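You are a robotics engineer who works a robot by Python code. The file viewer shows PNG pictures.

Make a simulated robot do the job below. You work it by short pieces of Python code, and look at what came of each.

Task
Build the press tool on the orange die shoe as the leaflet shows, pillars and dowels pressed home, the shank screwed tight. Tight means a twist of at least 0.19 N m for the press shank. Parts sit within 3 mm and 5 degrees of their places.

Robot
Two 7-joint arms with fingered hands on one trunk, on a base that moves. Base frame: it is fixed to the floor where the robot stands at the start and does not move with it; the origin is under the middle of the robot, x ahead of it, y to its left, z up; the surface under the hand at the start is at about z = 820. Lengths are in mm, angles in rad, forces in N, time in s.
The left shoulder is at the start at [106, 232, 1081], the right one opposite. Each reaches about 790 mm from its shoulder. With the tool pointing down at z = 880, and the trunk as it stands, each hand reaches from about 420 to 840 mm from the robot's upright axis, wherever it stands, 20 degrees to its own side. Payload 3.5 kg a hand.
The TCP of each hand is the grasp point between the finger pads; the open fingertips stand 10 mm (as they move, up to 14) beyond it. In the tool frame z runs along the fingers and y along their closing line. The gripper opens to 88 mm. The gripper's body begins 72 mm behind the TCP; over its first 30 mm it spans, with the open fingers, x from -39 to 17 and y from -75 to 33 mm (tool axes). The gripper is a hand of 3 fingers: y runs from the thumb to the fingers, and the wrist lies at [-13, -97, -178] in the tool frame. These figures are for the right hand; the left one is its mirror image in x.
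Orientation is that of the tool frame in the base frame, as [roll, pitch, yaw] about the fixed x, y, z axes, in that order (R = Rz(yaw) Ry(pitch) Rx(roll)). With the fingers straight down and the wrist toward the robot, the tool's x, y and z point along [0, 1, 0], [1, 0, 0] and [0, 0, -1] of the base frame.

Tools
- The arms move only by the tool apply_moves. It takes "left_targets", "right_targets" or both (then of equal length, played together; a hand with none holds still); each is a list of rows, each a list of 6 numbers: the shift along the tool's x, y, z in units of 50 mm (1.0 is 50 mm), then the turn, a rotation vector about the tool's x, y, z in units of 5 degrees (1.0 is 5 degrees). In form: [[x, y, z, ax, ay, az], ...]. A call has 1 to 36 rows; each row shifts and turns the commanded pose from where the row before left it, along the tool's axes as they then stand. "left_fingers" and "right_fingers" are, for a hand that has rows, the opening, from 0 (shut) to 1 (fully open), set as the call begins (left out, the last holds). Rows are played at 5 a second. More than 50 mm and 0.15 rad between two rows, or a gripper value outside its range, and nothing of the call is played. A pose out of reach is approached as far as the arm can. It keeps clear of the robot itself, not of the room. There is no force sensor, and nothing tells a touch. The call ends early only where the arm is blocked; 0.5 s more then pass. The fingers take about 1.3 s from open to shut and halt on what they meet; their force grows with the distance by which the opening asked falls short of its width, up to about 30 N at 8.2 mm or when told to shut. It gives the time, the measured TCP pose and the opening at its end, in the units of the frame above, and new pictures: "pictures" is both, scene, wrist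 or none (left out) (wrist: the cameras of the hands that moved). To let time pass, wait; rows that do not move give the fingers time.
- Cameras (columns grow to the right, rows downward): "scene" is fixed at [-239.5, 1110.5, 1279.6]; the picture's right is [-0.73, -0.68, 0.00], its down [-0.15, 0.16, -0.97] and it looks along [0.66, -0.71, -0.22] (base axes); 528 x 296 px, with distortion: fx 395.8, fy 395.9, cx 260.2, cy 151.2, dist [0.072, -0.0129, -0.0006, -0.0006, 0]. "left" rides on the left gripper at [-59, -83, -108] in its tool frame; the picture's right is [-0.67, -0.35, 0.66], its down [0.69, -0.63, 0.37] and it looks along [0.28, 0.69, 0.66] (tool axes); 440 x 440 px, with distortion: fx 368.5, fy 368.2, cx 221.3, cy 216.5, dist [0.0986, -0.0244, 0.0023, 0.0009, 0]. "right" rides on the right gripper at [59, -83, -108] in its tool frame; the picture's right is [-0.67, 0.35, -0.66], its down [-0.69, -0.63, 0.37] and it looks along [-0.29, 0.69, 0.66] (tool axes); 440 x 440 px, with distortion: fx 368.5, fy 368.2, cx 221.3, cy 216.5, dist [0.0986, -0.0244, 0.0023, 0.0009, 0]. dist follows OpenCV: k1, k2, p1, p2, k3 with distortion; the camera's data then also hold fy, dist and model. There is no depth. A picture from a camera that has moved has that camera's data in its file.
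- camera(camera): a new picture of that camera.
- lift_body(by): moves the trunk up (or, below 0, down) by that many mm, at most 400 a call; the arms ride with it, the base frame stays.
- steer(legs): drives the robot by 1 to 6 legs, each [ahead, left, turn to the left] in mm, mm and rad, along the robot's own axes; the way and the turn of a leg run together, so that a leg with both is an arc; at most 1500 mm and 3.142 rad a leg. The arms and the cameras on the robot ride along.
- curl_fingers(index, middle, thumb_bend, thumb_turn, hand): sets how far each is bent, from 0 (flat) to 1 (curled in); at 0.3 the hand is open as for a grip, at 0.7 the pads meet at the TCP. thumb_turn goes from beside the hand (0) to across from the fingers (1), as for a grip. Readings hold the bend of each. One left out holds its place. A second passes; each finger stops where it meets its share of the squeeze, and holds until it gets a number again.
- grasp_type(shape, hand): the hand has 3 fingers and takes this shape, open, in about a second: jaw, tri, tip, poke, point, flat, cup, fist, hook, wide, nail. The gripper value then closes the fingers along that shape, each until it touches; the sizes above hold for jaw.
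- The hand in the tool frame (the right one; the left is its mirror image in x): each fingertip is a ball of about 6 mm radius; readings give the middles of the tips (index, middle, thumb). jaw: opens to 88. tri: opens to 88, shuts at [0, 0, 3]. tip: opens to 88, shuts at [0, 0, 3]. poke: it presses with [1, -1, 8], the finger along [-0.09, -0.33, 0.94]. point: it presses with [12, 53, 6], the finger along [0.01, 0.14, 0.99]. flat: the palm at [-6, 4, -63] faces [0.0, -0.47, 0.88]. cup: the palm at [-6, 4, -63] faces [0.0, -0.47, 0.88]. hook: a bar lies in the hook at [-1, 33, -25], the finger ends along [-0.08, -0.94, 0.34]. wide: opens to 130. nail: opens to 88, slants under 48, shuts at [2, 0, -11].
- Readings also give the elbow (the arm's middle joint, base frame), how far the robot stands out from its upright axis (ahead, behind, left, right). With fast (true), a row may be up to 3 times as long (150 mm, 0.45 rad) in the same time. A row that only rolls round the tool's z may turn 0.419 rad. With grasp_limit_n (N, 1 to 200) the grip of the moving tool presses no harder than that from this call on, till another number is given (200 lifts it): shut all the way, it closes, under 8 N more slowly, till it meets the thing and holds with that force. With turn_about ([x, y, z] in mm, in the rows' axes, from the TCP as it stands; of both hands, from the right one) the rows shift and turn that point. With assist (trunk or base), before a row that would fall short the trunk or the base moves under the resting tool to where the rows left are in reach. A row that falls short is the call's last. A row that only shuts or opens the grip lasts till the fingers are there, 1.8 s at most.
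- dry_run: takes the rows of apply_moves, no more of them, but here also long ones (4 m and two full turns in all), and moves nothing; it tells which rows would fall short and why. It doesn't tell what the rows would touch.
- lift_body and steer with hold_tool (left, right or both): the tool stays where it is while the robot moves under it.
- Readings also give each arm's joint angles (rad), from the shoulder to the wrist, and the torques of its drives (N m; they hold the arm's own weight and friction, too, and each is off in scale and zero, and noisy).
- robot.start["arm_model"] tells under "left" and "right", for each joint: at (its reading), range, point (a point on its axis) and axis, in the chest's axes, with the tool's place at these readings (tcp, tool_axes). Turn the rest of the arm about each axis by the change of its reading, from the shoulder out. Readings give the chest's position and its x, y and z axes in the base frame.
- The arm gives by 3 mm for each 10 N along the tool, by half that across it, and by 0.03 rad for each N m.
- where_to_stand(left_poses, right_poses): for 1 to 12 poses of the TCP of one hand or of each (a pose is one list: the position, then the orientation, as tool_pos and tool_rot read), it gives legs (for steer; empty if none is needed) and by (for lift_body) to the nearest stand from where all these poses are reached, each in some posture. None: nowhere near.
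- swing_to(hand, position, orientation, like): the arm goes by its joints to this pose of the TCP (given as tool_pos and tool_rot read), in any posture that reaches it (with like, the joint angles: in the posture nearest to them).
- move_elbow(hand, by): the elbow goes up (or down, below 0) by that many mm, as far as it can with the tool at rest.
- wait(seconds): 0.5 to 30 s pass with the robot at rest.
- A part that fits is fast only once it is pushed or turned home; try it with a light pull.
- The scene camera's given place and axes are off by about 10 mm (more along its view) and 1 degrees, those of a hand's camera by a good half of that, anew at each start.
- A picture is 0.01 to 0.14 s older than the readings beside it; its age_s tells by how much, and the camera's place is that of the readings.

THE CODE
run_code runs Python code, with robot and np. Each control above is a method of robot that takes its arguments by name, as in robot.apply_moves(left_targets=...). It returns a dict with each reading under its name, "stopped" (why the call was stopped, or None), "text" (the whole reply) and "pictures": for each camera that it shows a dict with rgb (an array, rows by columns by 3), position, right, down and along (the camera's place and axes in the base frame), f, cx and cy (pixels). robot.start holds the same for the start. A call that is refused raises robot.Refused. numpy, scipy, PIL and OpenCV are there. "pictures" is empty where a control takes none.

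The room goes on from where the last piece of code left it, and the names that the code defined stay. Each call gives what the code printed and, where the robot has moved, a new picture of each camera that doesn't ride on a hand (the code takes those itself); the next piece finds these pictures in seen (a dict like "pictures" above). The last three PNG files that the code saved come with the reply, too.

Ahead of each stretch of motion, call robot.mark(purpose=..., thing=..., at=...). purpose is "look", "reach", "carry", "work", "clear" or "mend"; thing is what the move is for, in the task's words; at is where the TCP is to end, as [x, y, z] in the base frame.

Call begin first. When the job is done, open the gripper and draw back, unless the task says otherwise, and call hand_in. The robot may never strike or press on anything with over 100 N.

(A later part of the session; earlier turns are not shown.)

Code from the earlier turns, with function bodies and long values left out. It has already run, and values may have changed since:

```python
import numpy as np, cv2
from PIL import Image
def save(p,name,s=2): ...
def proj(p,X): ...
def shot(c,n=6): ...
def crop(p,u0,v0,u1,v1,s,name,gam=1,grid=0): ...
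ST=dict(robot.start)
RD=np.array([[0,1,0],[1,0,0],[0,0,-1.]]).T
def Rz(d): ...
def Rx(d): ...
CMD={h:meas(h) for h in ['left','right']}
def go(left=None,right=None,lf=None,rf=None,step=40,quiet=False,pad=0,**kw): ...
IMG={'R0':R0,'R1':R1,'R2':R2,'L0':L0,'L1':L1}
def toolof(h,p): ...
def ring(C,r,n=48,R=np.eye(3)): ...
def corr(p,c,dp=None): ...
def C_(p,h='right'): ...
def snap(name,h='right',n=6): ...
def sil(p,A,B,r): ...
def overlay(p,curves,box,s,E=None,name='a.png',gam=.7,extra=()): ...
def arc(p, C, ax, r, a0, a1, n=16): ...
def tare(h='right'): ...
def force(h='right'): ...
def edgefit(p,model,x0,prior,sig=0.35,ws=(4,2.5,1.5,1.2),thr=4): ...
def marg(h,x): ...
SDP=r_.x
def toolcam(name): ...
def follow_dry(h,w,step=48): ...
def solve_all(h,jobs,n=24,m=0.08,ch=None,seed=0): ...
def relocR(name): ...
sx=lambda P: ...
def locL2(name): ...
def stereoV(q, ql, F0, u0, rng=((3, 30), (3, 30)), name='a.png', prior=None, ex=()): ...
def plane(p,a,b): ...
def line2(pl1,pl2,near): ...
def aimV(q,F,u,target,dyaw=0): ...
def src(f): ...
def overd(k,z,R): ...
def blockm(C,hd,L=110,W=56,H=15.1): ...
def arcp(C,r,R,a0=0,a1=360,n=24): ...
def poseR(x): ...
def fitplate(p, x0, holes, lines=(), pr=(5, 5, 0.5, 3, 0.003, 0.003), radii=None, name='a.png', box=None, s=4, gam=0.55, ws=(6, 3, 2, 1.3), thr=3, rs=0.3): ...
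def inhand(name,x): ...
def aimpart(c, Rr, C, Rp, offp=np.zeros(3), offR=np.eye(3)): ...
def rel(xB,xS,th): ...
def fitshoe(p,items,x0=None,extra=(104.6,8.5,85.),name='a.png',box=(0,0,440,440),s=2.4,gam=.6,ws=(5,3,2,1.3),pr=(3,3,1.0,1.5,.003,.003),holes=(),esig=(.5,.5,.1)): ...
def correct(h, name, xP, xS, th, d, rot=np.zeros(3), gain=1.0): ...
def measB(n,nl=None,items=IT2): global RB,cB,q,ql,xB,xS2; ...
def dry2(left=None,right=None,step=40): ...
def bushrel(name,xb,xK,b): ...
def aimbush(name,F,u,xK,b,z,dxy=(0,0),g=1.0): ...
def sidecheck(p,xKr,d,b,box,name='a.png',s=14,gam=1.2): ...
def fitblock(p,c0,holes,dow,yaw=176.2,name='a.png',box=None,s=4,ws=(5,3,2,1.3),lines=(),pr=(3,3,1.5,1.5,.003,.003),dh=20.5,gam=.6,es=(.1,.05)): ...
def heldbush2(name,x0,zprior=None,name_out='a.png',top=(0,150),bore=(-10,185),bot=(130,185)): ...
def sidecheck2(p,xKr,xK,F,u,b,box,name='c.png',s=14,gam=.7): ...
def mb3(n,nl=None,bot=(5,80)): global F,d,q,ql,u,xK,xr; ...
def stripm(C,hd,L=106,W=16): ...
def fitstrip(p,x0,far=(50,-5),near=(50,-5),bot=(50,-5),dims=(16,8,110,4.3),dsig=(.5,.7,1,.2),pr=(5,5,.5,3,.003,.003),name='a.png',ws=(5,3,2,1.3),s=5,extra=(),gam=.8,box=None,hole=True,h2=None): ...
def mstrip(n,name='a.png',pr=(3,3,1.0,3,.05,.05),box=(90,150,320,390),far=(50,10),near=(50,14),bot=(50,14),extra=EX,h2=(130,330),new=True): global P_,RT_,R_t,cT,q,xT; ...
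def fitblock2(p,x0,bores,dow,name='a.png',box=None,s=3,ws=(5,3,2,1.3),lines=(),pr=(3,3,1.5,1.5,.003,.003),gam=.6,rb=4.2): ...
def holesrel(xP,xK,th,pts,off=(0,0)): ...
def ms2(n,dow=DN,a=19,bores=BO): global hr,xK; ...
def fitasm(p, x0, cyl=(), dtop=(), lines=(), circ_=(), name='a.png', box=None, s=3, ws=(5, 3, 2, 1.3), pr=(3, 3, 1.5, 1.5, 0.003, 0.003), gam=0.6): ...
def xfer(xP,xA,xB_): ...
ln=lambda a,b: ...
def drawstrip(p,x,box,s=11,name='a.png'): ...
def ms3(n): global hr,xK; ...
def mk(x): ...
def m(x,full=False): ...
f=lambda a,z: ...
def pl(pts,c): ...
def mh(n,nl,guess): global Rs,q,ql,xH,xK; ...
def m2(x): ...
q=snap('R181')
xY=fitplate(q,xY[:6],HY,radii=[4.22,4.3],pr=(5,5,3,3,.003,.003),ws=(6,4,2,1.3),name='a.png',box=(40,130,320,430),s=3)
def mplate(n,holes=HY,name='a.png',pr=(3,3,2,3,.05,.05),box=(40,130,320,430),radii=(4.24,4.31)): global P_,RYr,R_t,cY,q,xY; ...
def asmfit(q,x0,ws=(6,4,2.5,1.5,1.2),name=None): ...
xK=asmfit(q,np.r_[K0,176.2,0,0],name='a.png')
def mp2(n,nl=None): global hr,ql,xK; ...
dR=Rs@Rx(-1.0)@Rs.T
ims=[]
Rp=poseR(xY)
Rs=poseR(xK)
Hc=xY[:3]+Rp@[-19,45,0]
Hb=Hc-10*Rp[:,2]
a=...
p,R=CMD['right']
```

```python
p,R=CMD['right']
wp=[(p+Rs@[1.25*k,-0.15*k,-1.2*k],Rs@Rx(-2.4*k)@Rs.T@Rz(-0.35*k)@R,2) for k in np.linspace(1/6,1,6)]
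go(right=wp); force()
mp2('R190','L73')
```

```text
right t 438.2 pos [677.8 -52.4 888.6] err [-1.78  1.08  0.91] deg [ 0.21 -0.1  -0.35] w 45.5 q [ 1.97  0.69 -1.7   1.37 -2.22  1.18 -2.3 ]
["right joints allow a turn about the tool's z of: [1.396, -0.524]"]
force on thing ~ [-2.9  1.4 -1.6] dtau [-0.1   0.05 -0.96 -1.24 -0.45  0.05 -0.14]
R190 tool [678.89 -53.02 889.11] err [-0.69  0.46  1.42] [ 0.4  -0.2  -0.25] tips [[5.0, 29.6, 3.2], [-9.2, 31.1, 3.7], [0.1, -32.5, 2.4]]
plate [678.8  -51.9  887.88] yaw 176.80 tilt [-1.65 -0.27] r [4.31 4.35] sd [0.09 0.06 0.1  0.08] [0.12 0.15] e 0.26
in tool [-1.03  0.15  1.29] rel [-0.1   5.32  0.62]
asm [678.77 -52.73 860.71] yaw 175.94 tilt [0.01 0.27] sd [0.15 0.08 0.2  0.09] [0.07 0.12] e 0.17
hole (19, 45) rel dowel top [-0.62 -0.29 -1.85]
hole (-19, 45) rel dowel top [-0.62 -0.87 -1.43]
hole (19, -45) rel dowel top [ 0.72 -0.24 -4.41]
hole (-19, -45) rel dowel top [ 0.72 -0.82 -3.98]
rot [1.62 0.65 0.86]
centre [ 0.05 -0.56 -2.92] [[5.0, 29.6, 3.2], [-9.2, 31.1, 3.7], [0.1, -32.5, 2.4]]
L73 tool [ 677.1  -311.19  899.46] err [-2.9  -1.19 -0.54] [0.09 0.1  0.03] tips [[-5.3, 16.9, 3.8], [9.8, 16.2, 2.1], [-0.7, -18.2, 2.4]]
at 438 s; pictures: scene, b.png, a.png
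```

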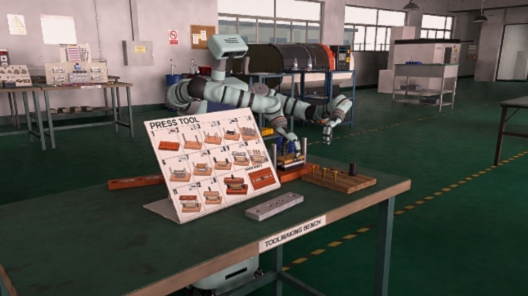

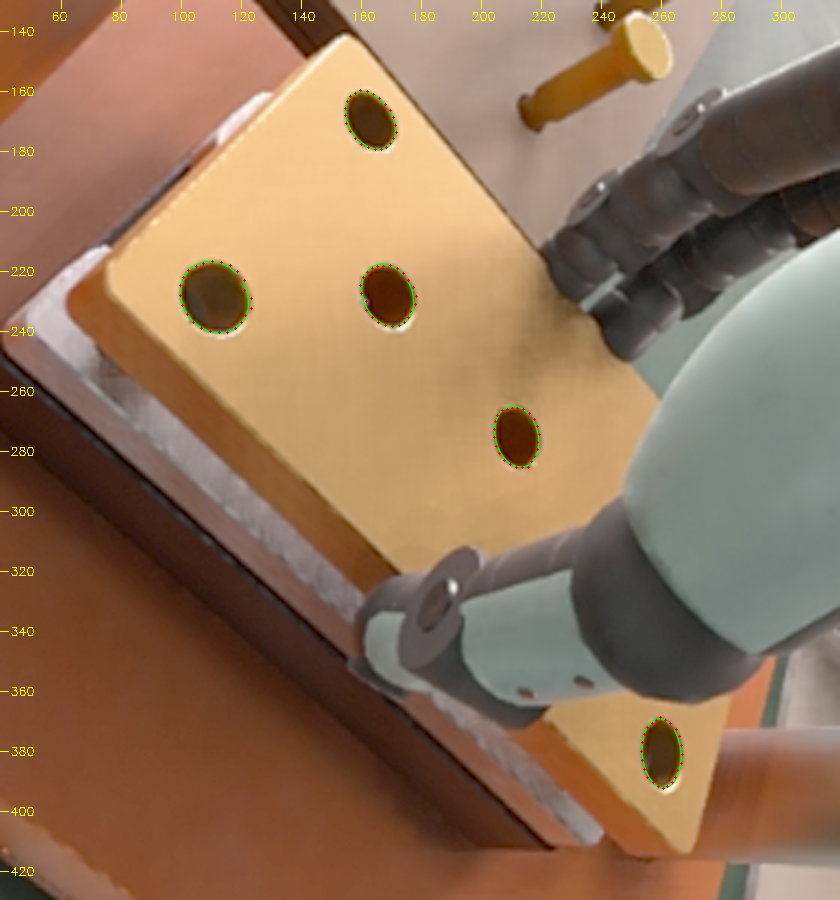

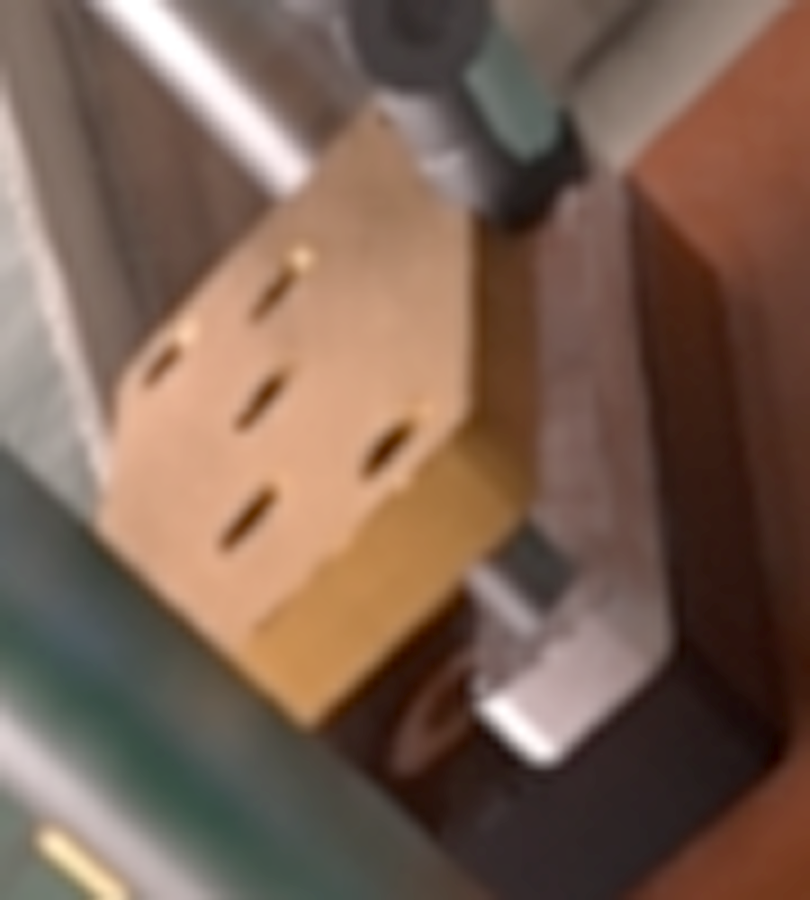

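```python
p,R=CMD['right']
Rn=Rs@Rx(-1.0)@Rs.T@R
go(right=[(p+Rs@[-0.7,0.3,-3],Rn,1.6),(p+Rs@[-0.7,0.3,-11.5],Rn,2.5)]); force()
q=snap('R191'); ql=snap('L74','left'); print(ST['right_fingertips'])
a=crop(q,20,120,320,420,3,None,gam=.6); b=crop(ql,205,25,305,125,9,None,gam=.7); Image.fromarray(np.hstack([a,b])).save('a.png')
```

```text
right t 439.6 pos [678.8 -54.6 880.1] err [-1.39 -0.8   3.92] deg [ 0.08  0.06 -0.34] w 45.5 q [ 1.97  0.68 -1.71  1.37 -2.24  1.18 -2.28]
["right joints allow a turn about the tool's z of: [1.222, -0.524]"]
force on thing ~ [-0.1  0.1 -7.3] dtau [-4.39 -2.09 -1.89  0.54  0.42  0.51 -0.2 ]
R191 tool [679.71 -53.77 880.02] err [-0.48  0.02  3.83] [ 0.09 -0.   -0.45] tips [[5.0, 29.6, 3.2], [-9.2, 31.1, 3.7], [0.1, -32.5, 2.4]]
L74 tool [ 677.17 -311.    899.79] err [-2.83 -1.   -0.21] [0.08 0.12 0.03] tips [[-5.3, 16.9, 3.8], [9.8, 16.2, 2.1], [-0.7, -18.2, 2.4]]
[[5.0, 29.6, 3.2], [-9.2, 31.1, 3.7], [0.1, -32.5, 2.4]]
at 440 s; pictures: scene, a.png
```

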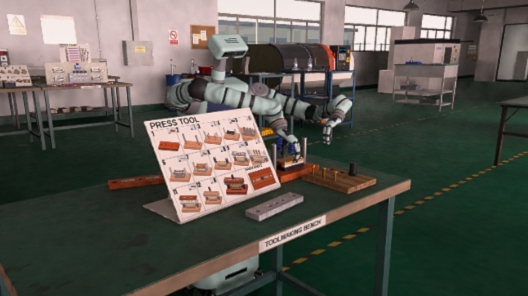

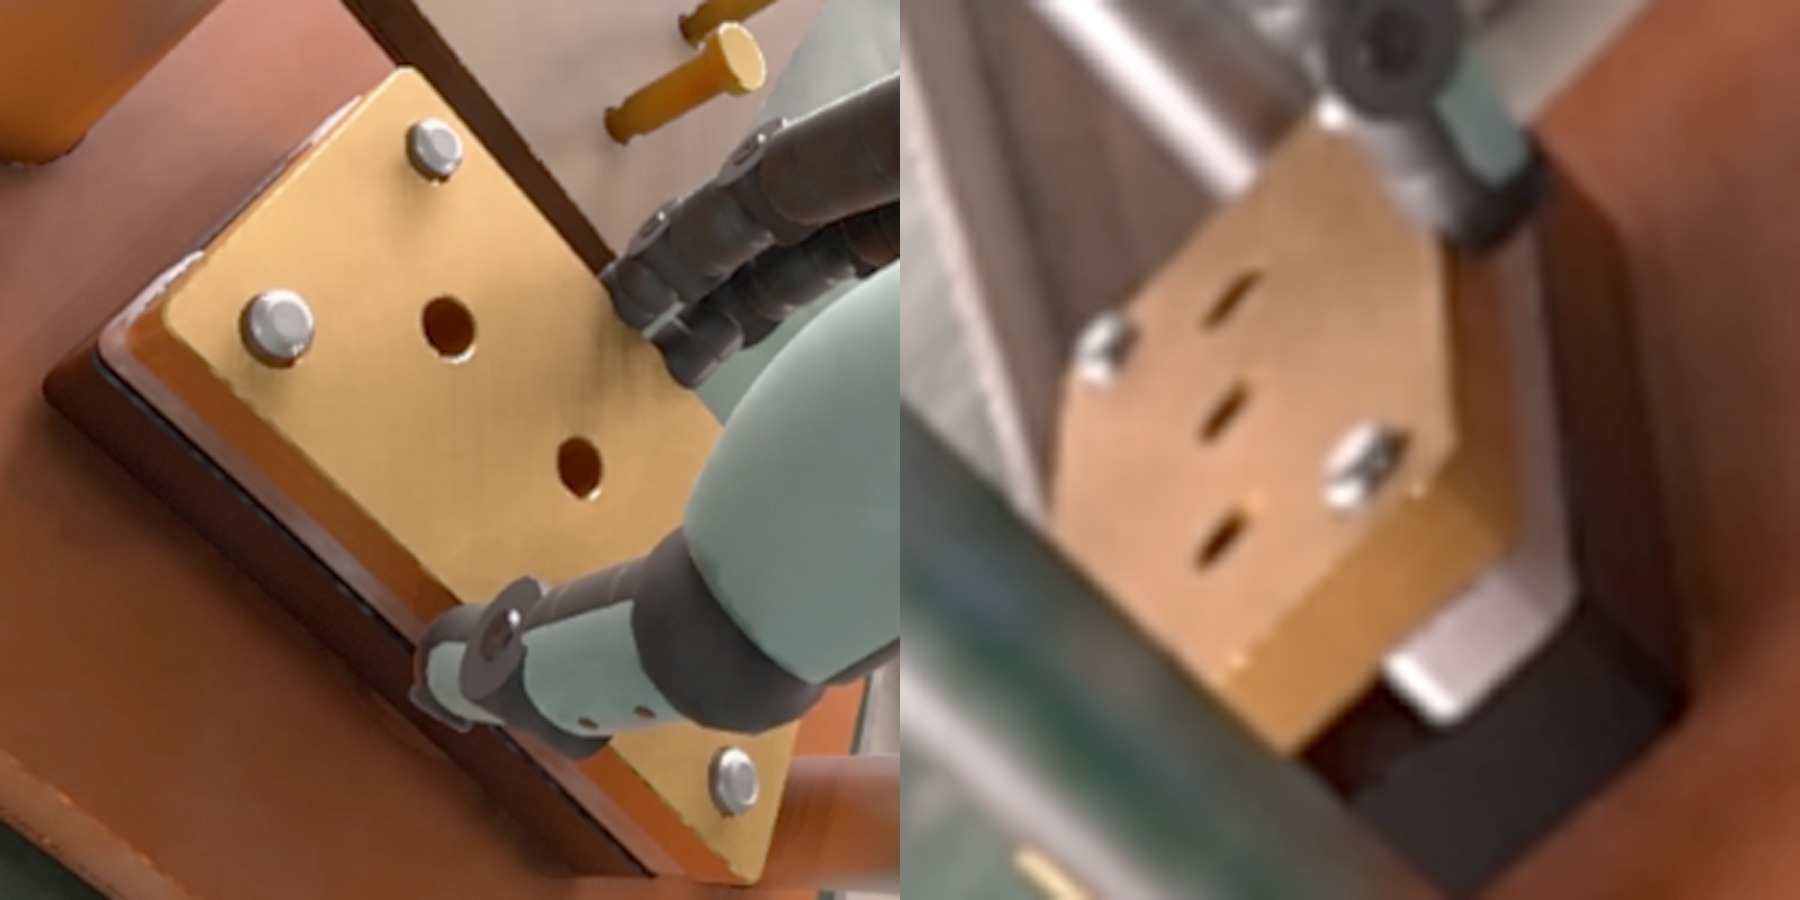

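```python
PRb=xK[:3]+poseR(xK)@[0,85,-16]; PLb=xK[:3]+poseR(xK)@[0,-85,-16]; print(PRb,PLb)
S1=np.array([883,-325,875.]); S2=np.array([961,-328,875.])
for yaw in (150,176,200):
    Rk=Rz(yaw)@RD
    jobs=[(S1,Rk),(S2,Rk),(S2+[0,0,60],Rk),(PRb+[0,0,165],Rk),(PRb+[0,0,58],Rk),(PLb+[0,0,165],Rk),(PLb+[0,0,58],Rk)]
    for h in('left','right'):
        print(yaw,h,[ (round(float(marg(h,s[0])),2),len(s)) if s else None for s in solve_all(h,jobs,n=16)])
sc=corr(shot('scene'),np.zeros(6),SDP); crop(sc,250,120,380,210,8,'a.png',gam=.7)
for n in('L49','L57'): save(C_(IMG[n],'left'),'b.png' if n=='L49' else 'c.png',1.5)
```

```text
[ 672.67 -137.52  844.71] [684.71  32.06 844.7 ]
150 left [(0.11, 1), None, None, (1.11, 2), (1.01, 3), None, (0.5, 3)]
150 right [(0.36, 3), (0.34, 3), (0.42, 3), (0.73, 4), (0.73, 4), (0.71, 4), (1.08, 3)]
176 left [None, None, None, (1.04, 3), (0.91, 3), None, None]
176 right [(0.51, 3), (0.43, 3), (0.54, 2), (0.9, 3), (0.78, 4), (0.62, 4), (1.06, 2)]
200 left [None, None, None, (0.69, 4), (0.82, 4), None, None]
200 right [(0.63, 2), (0.59, 3), (0.61, 2), (0.96, 3), (0.87, 4), (1.0, 5), (1.14, 4)]
at 440 s; pictures: a.png, b.png, c.png
```

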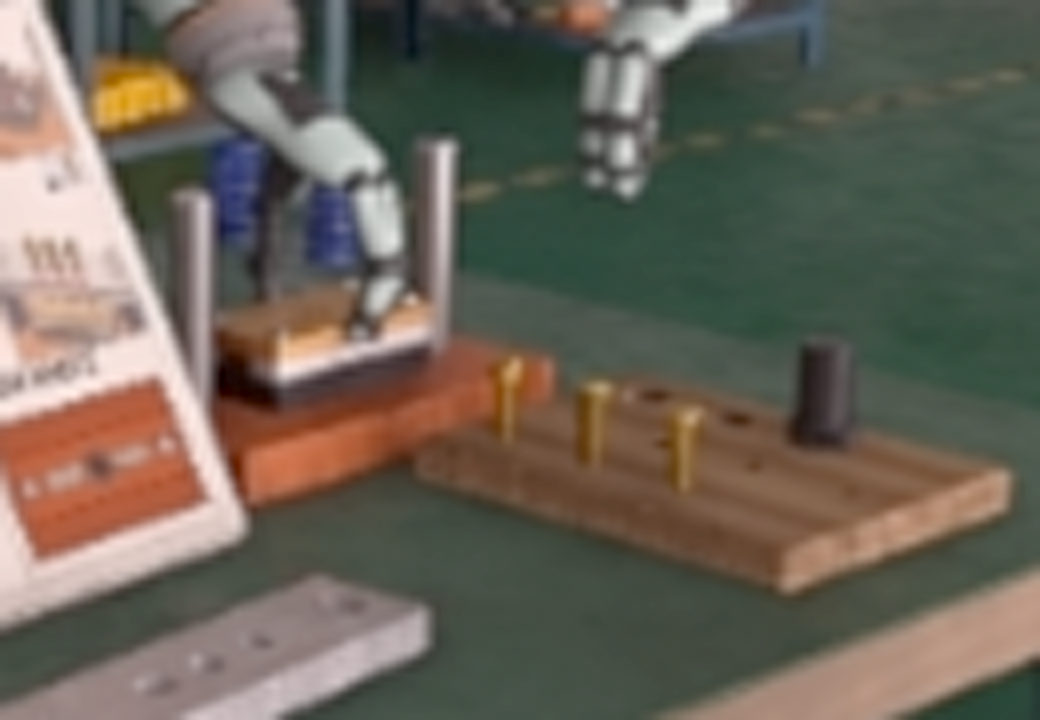

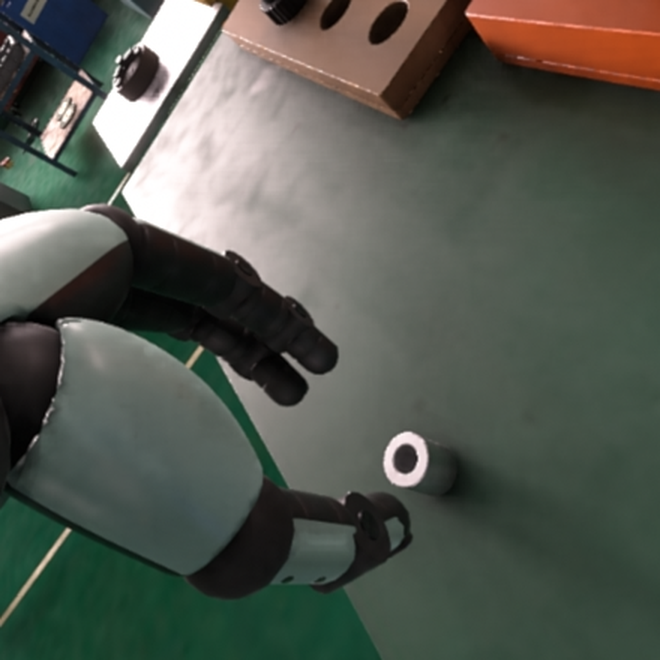

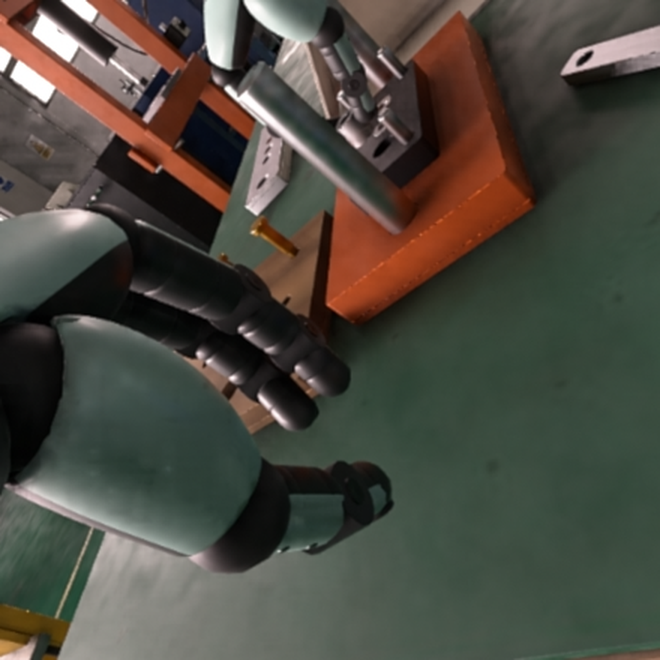

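```python
p,R=CMD['right']; RS=Rz(176)@RD
wr=[((760,-85,935),RS),((880,-220,935),RS),((958,-322,918),RS,30)]
print(dry2(None,[(p+[0,0,30],R)]+wr+[(S2,RS)]))
robot.mark(purpose="clear",thing="stripper plate",at=[680,-54,910])
go(right=[(p+[0,0,2.5],R),(p+[0,0,3],R),(p+[0,0,32],R,16)],rf=0.8,quiet=True,grasp_limit_n=200)
q=snap('R192'); crop(q,0,100,340,440,2.5,'b.png',gam=.6)
robot.mark(purpose="reach",thing="spring",at=[961,-328,873])
go(right=wr,rf=0.62)
q=snap('R193'); overlay(q,[ring(np.r_[S[:2],z],15) for S in(S1,S2) for z in(820.5,880.5)],(0,0,440,440),2.4,name='a.png',gam=.6);
```

```text
(16, 'every row is in reach\nright fingertips at the last pose, as now bent (base frame): [[929.0, -331.0, 870.0], [929.0, -317.0, 872.0], [991.0, -331.0, 871.0]]')
["right joints allow a turn about the tool's z of: [1.222, -0.524]"]
R192 tool [680.68 -53.1  910.64] err [0.48 0.7  2.45] [ 0.21 -0.17 -0.42] tips [[5.1, 40.7, 3.6], [-9.1, 41.3, 3.5], [-0.1, -42.3, 2.2]]
right t 444.5 pos [ 957.  -323.7  918.5] err [-1.  -1.7  0.5] deg [ 0.17  0.02 -0.37] w 55.4 q [ 2.21  0.12 -1.41  1.79 -2.53  1.97 -1.71]
["right joints allow a turn about the tool's z of: [0.0, -1.396]"]
R193 tool [ 956.92 -325.18  916.62] err [-1.08 -3.18 -1.38] [ 0.25 -0.12 -0.27] tips [[5.0, 33.3, 4.3], [-9.1, 33.2, 4.1], [0.3, -34.0, 3.0]]
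at 444 s; pictures: scene, b.png, a.png
```

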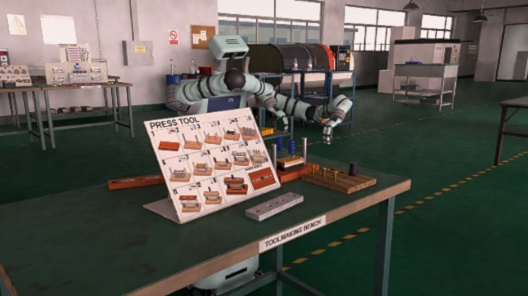

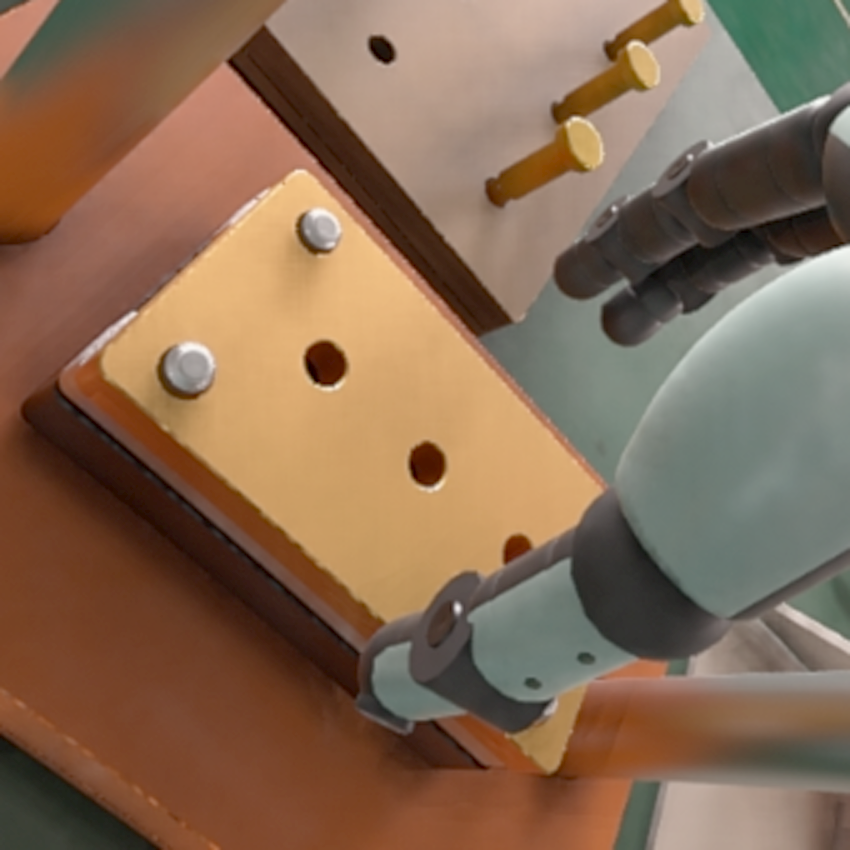

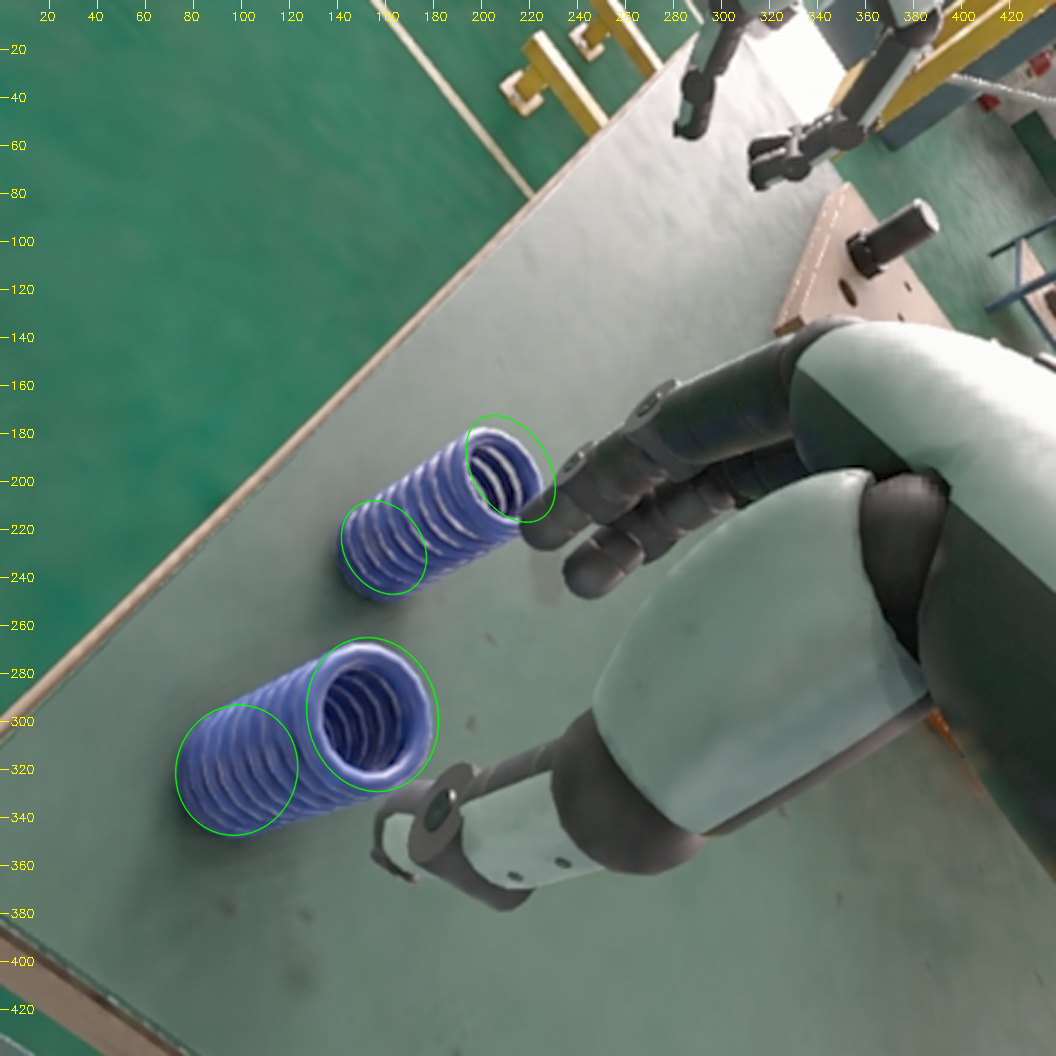

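```python
def springm(p,B,u,Ro,H,Ri=None,w=2.0,silr=((.15,.85),(.15,.85)),far=(100,260),bot=(-70,70),inner=True,near=None):
    T=B+u*H; out=[]
    def tor(C,Rm_,a0,a1,n,sgn):
        # outline of a wire ring (radius Rm_, wire w): outer (sgn 1) or inner (-1)
        pts=arc(p,C,u,Rm_,a0,a1,n); rad=(pts-C)/Rm_; tan=np.cross(u,rad); v=p['position']-pts; v/=np.linalg.norm(v,axis=1)[:,None]; nn=np.cross(tan,v); nn/=np.linalg.norm(nn,axis=1)[:,None]; nn*=np.sign((nn*rad).sum(1))[:,None]; return pts+sgn*w*nn
    if far: out.append(tor(T-u*w,Ro-w,*far,20,1))
    if bot: out.append(tor(B+u*w,Ro-w,*bot,16,1))
    if inner: out.append(tor(T-u*w,Ro-w,*((-60,60) if inner is True else inner),14,-1))
    for o,r_ in zip(sil(p,B,T,Ro-0.15),silr):
        if r_: out.append(B+o+np.linspace(*r_,14)[:,None]*(T-B))
    return out
def fitspring(p,xy,z0=820.5,Ro=14.7,H=58,sig=(.5,3),name='a.png',**kw):
    up=np.array([0,0,1.]); m=lambda x:springm(p,np.array([x[0],x[1],z0]),up,x[2],x[3],**kw)
    x,sd,E,e=edgefit(p,m,[xy[0],xy[1],Ro,H],lambda x:(x[2:]-[Ro,H])/np.array(sig),ws=(5,3,2,1.5)); print('spring',x,sd.round(2),round(e,2))
    U=proj(p,np.vstack(m(x))); box=(max(0,int(U[:,0].min())-15),max(0,int(U[:,1].min())-15),min(440,int(U[:,0].max())+15),min(440,int(U[:,1].max())+15))
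    if name: overlay(p,m(x),box,6,E,name=name)
    return x
xs2=fitspring(q,S2); xs1=fitspring(q,S1,name='b.png',far=(100,200))
```

```text
spring [ 961.65 -328.25   14.71   59.99] [0.08 0.07 0.04 0.16] 0.41
spring [ 882.55 -323.9    14.33   54.6 ] [0.13 0.07 0.05 0.15] 0.28
at 444 s; pictures: a.png, b.png
```

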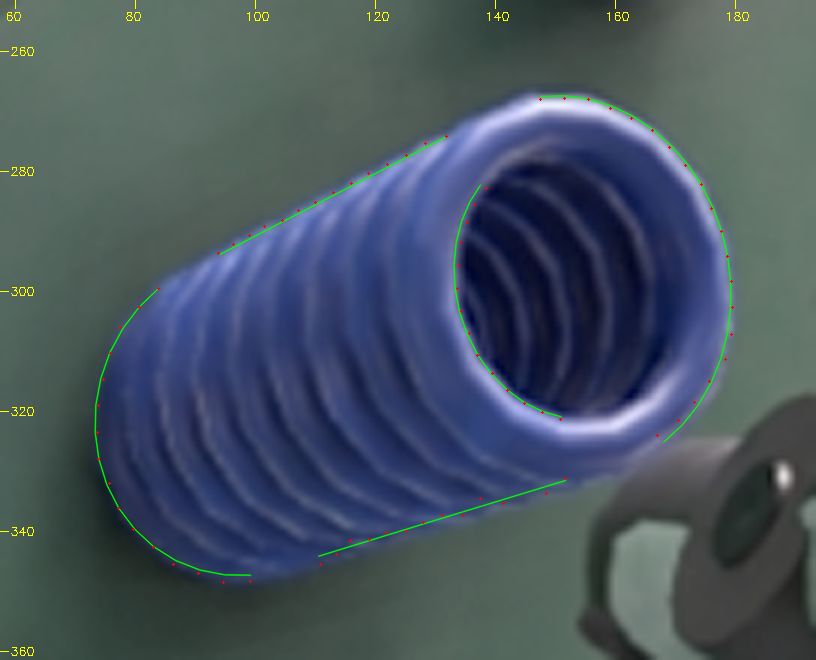

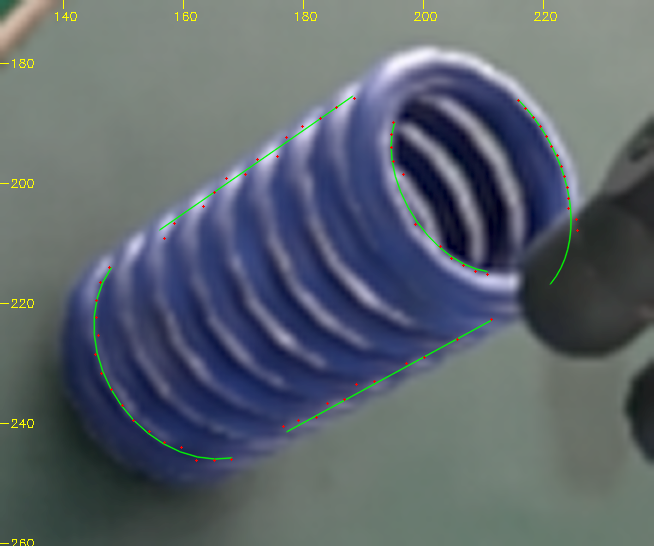

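```python
P_,R_t=toolof('right',IMG['R193']); p,R=CMD['right']
pg=p+(np.array([xs2[0],xs2[1],820.5+xs2[3]-9])-R_t@[-1.5,0,0]-P_)
go(right=[(pg+[0,0,24],R,14),(pg,R,9)],rf=0.55)
q=snap('R194'); P_,R_t=toolof('right',IMG['R194'])
xs2=fitspring(q,xs2,H=59,far=(120,260),silr=((.1,.8),(.1,.5)),name='a.png'); print(R_t.T@(np.array([xs2[0],xs2[1],820.5+xs2[3]])-P_))
```

```text
right t 446.5 pos [ 959.5 -326.1  872.1] err [-3.12  0.46 -0.77] deg [ 0.06  0.03 -0.19] w 49.7 q [ 2.13  0.06 -1.48  1.79 -2.62  1.95 -1.64]
["right joints allow a turn about the tool's z of: [0.0, -1.396]"]
R194 tool [ 961.41 -327.03  870.95] err [-1.2  -0.47 -1.92] [ 0.14 -0.08 -0.24] tips [[5.2, 30.2, 3.7], [-8.4, 29.4, 2.5], [-0.6, -31.2, 3.8]]
spring [ 961.07 -327.86   14.56   60.05] [0.08 0.06 0.04 0.1 ] 0.39
[ 0.83  0.27 -9.61]
at 447 s; pictures: scene, a.png
```

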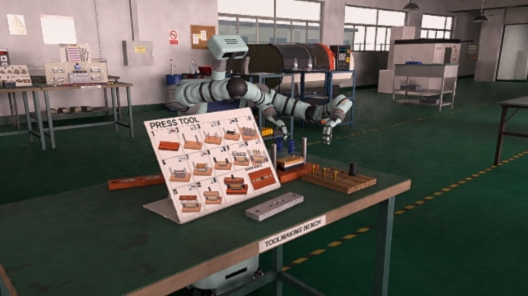

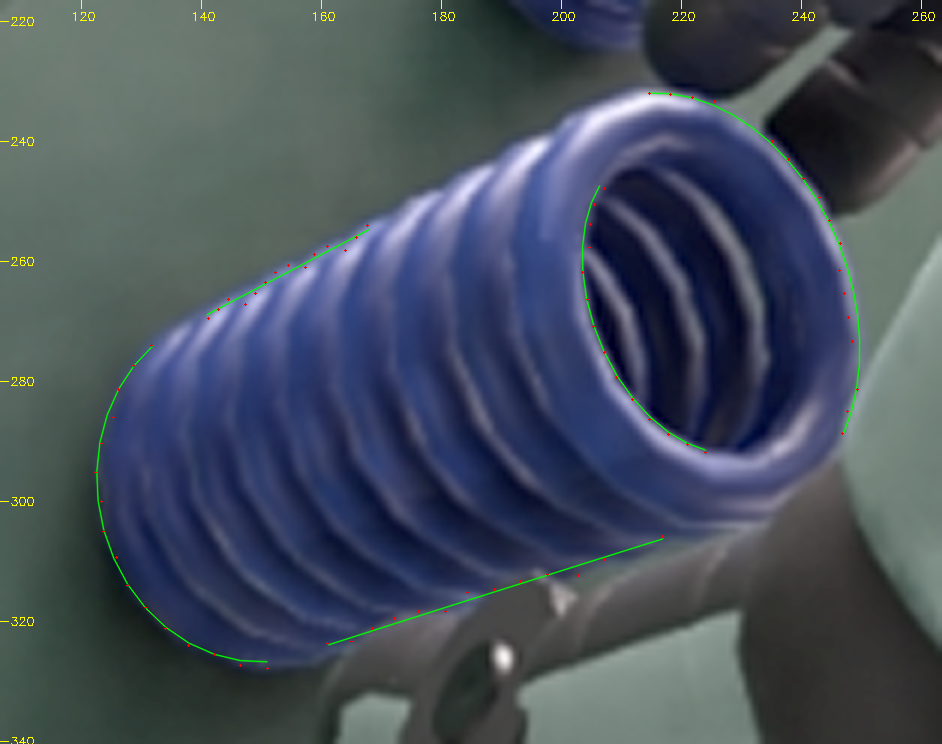

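```python
p,R=CMD['right']; pg=p+R_t@[2.2,0.1,0]
go(right=[(pg,R,2.5)],quiet=True)
robot.mark(purpose="carry",thing="spring",at=[685,32,900])
go(right=[(pg,R)],rf=0.25,grasp_limit_n=12); print(ST['right_fingertips'])
def heldspring(n,x0,name='a.png',zs=0.4,new=True,**kw):
    global q
    if new: q=snap(n)
    p=toolcam(n); kw=dict(dict(far=(130,255),silr=((.05,.3),(.1,.85)),bot=(-25,70),inner=(-25,70)),**kw)
    def m(x):
        u=np.array([-x[3],-x[4],-1.]); u/=np.linalg.norm(u); return springm(p,x[:3]-u*SH_,u,SR_,SH_,**kw)
    x,sd,E,e=edgefit(p,m,x0,lambda x:np.r_[(x[2]-x0[2])/zs,(x[3:]-x0[3:])/0.05],ws=(5,3,2,1.5)); u=np.array([x[3],x[4],1.]); u/=np.linalg.norm(u)
    print('spring top',x[:3],'tilt',np.degrees(x[3:]),'foot',x[:3]+SH_*u,'sd',sd.round(2),round(e,2))
    if name: overlay(p,m(x),(110,215,270,345),6,E,name=name)
    return x
SH_=60.05; SR_=14.6
xsp=heldspring('R195',np.r_[-1.4,0,-9.6,0,0],name='b.png',zs=.15)
go(right=[(pg+[0,0,15],R,6)]); print(ST['right_fingertips'])
xsp=heldspring('R196',xsp)
```

```text
["right joints allow a turn about the tool's z of: [0.0, -1.396]"]
right t 448.1 pos [ 960.3 -329.5  871.9] err [-2.06 -0.75 -0.96] deg [ 0.06  0.03 -0.19] w 26.8 q [ 2.13  0.06 -1.48  1.78 -2.62  1.95 -1.64]
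["right joints allow a turn about the tool's z of: [0.0, -1.396]"]
[[4.9, 18.2, 2.9], [-8.9, 18.2, 2.9], [-0.4, -19.8, 1.8]]
R195 tool [ 960.1  -329.26  872.42] err [-2.25 -0.51 -0.45] [ 0.25  0.02 -0.14] tips [[4.9, 18.2, 2.9], [-8.9, 18.2, 2.9], [-0.4, -19.8, 1.8]]
spring top [-1.55 -0.68 -9.66] tilt [0.03 0.18] foot [-1.52 -0.49 50.39] sd [0.1  0.12 0.13 0.   0.  ] 0.29
right t 449.4 pos [ 960.7 -328.4  888. ] err [-1.66  0.35  0.14] deg [ 0.06  0.03 -0.19] w 25.0 q [ 2.16  0.07 -1.46  1.78 -2.59  1.96 -1.66]
["right joints allow a turn about the tool's z of: [0.0, -1.396]"]
[[4.1, 16.3, 2.9], [-8.6, 17.8, 3.3], [-0.9, -18.6, 2.2]]
R196 tool [ 960.39 -329.39  888.43] err [-1.97 -0.64  0.57] [ 0.15 -0.1  -0.18] tips [[4.1, 16.3, 2.9], [-8.6, 17.8, 3.3], [-0.9, -18.6, 2.2]]
spring top [-1.66 -0.04 -9.3 ] tilt [-0.   -0.35] foot [-1.66 -0.4  50.75] sd [0.11 0.19 0.21 0.   0.  ] 0.22
at 449 s; pictures: scene, b.png, a.png
```

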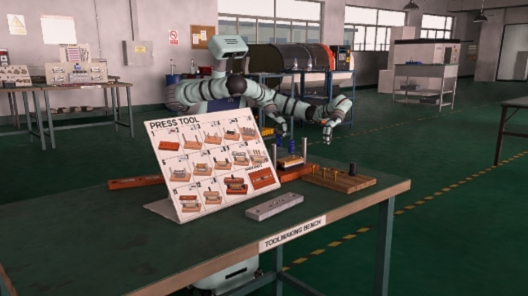

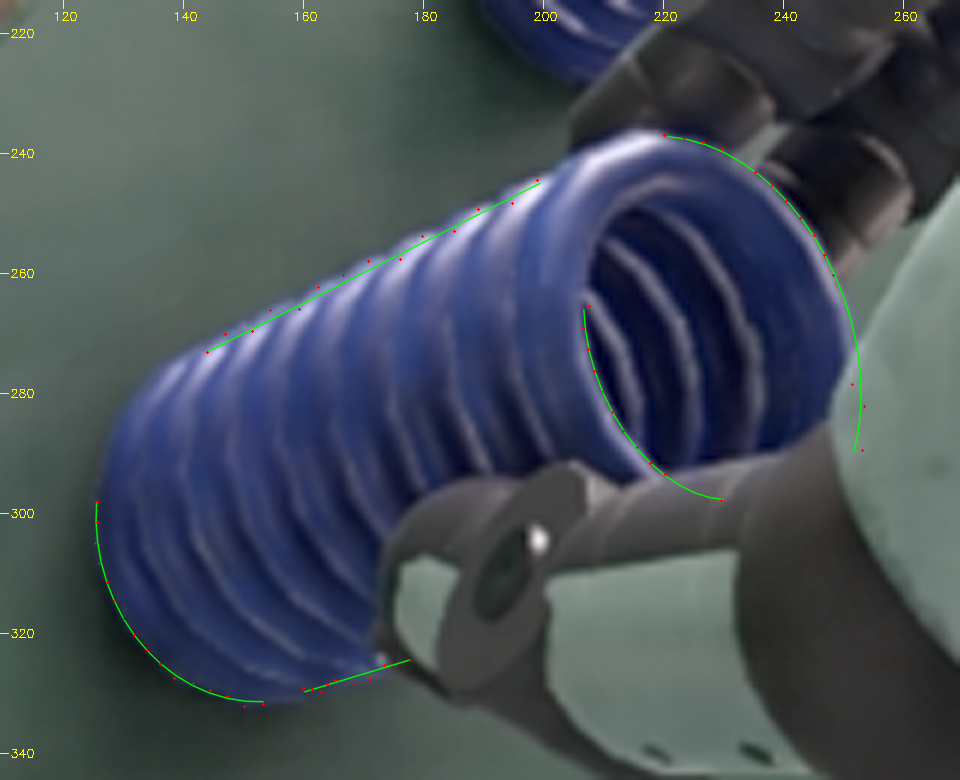

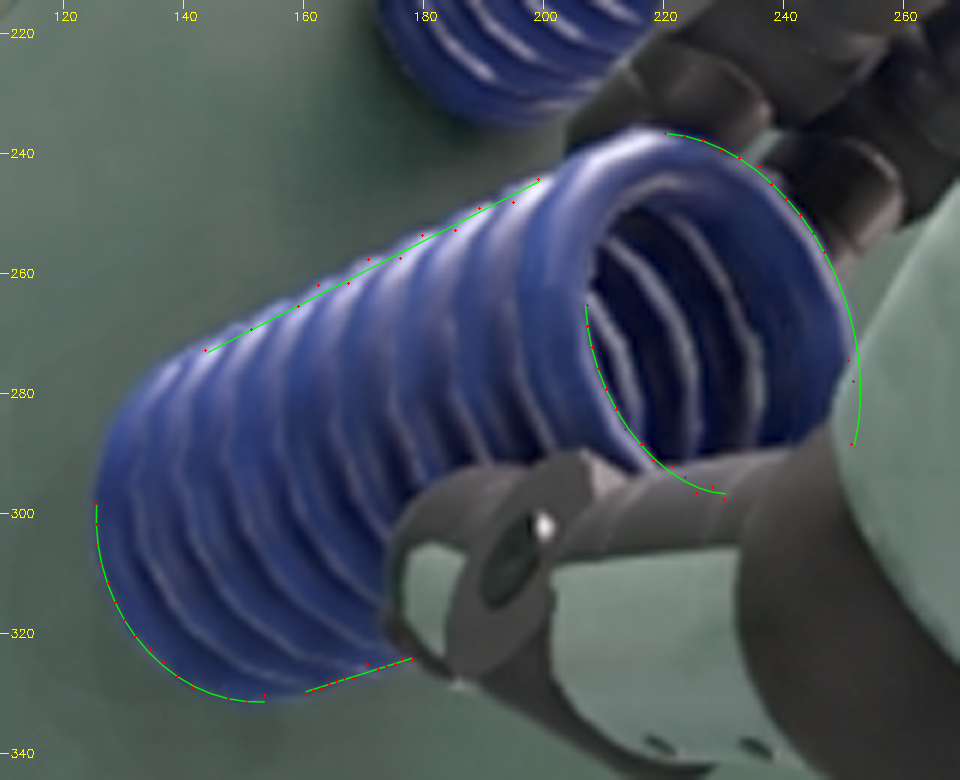

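```python
p,R=CMD['right']; RP=Rz(155)@RD; OFFP=np.array([-1.0,1.0,0.9])
foot=np.array([-1.66,-0.4,50.7]); pc=PLb+[0,0,105.6+8]-RP@foot-OFFP
wp=[((955,-310,935),None,25),((860,-170,1000),Rz(168)@RD),(pc+[45,-45,8],RP),(pc,RP,22)]
print(follow_dry('right',wp+[(pc-[0,0,110],RP)]))
go(right=wp); tare()
xsp=heldspring('R197',xsp,name='b.png',far=(130,215),bot=(-70,25),inner=(-70,20)); ql=snap('L75','left')
a=crop(q,0,0,440,440,2,None,gam=.6); b=crop(ql,0,0,440,440,2,None,gam=.6)
Image.fromarray(np.hstack([a,b])).save('a.png'); print(ST['right_fingertips'])
```

```text
(18, 'every row is in reach\nright fingertips at the last pose, as now bent (base frame): [[667.0, 33.0, 896.0], [672.0, 47.0, 896.0], [701.0, 23.0, 897.0]]')
right t 453.4 pos [ 684.7   28.2 1009.2] err [ 0.05 -1.52  1.1 ] deg [ 0.24  0.11 -0.28] w 23.8 q [ 2.07  0.87 -1.54  1.37 -2.29  1.59 -2.33]
["right joints allow a turn about the tool's z of: [1.047, -0.698]"]
R197 tool [ 683.63   28.18 1009.43] err [-1.02 -1.54  1.33] [ 0.18  0.06 -0.11] tips [[5.0, 17.7, 3.7], [-8.6, 17.8, 3.3], [-0.1, -19.4, 2.7]]
spring top [-1.8  -0.47 -8.92] tilt [-0.1  -0.38] foot [-1.9  -0.87 51.13] sd [0.11 0.2  0.21 0.   0.  ] 0.29
L75 tool [ 677.45 -310.81  899.99] err [-2.55 -0.81 -0.01] [0.07 0.14 0.03] tips [[-5.3, 16.9, 3.8], [9.8, 16.2, 2.1], [-0.7, -18.2, 2.4]]
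[[5.0, 17.7, 3.7], [-8.6, 17.8, 3.3], [-0.1, -19.4, 2.7]]
at 453 s; pictures: scene, b.png, a.png
```

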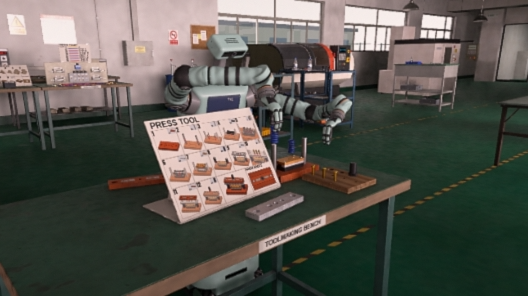

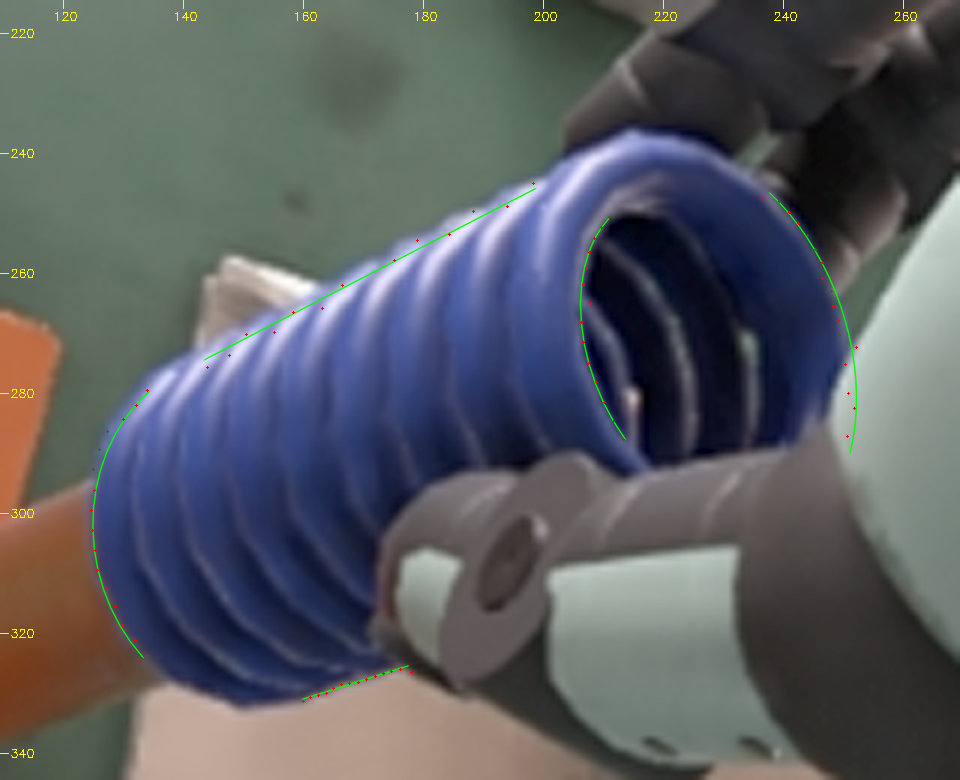

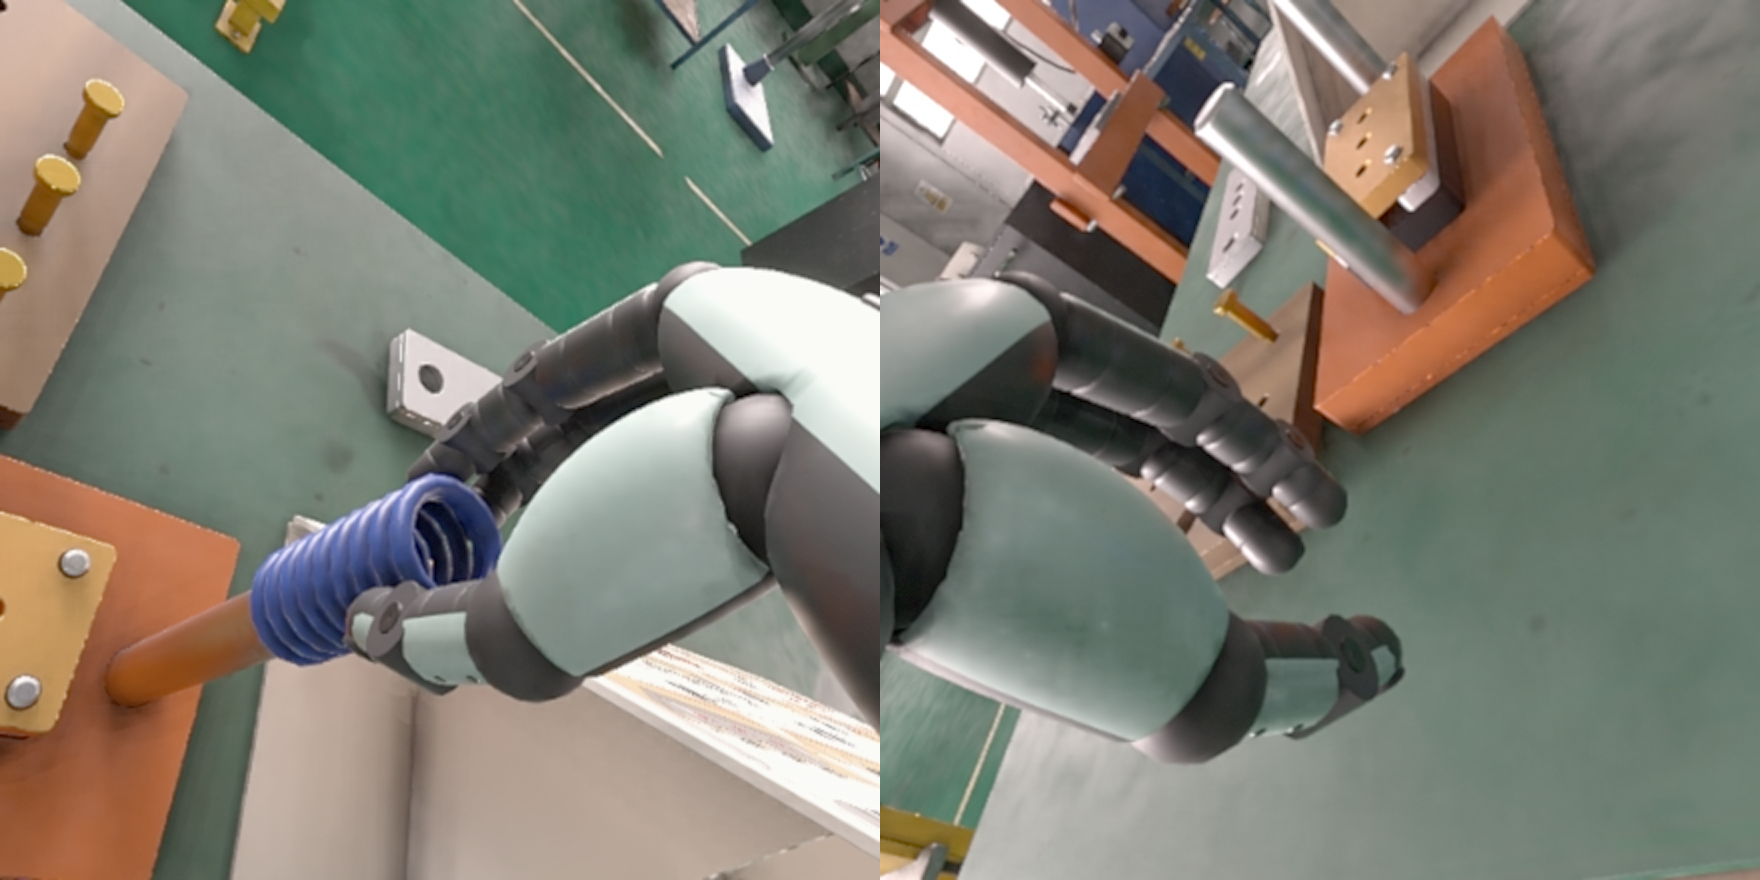

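```python
def fitpil(p,x0,b,sl=(-12,62),dw=True,name='a.png',ws=(6,4,2.5,1.5,1.2)):
    x0=np.array(x0[:6],float)
    def m(x):
        R=poseR(x); C=x[:3]; up=R[:,2]; B=C+R@[0,b,-16]
        out=[B+o+np.linspace(sl[0]+16,sl[1]+16,16)[:,None]*up for o in sil(p,B,B+up*20,10)]+[arc(p,B,up,10.2,-65,65,14)]
        if dw: out+=[arc(p,C+R@[a,np.sign(b)*45,20.0],up,3.9,100,260,10) for a in(19,-19)]+[arc(p,C+R@[a,np.sign(b)*45,18.0],up,4.15,-60,60,8) for a in(19,-19)]
        return out
    x,sd,E,e=edgefit(p,m,x0,lambda x:(x-x0)/np.array((3,3,1.0,.4,.003,.003)),ws=ws,thr=3); T=x[:3]+poseR(x)@[0,b,89.6]
    print('asm',x[:4],np.degrees(x[4:]),'sd',sd[:4].round(2),'e %.2f'%e,'top',T)
    U=proj(p,np.vstack(m(x))); box=(max(0,int(U[:,0].min())-15),max(0,int(U[:,1].min())-15),min(440,int(U[:,0].max())+15),min(440,int(U[:,1].max())+15))
    if name: overlay(p,m(x),box,6,E,name=name)
    return x,T
xA,T=fitpil(q,np.r_[678.8,-52.5,860.7,176.1,0,0],-85)
def sprel(n,xsp,T):
    P_,R_t=toolof('right',IMG[n]); u=np.array([xsp[3],xsp[4],1.]); u/=np.linalg.norm(u); F=P_+R_t@(xsp[:3]+SH_*u); print('foot - pillar top',F-T,'axis',np.degrees(-R_t@u)[:2]); return F,-R_t@u
F,u=sprel('R197',xsp,T)
```

```text
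asm [677.76 -52.49 861.17 176.1 ] [-0.2  -0.01] sd [0.2  0.14 0.54 0.11] e 0.22 top [683.53  32.62 950.48]
foot - pillar top [ 1.63 -2.93  7.82] axis [-0.32 -0.11]
at 453 s; pictures: a.png
```

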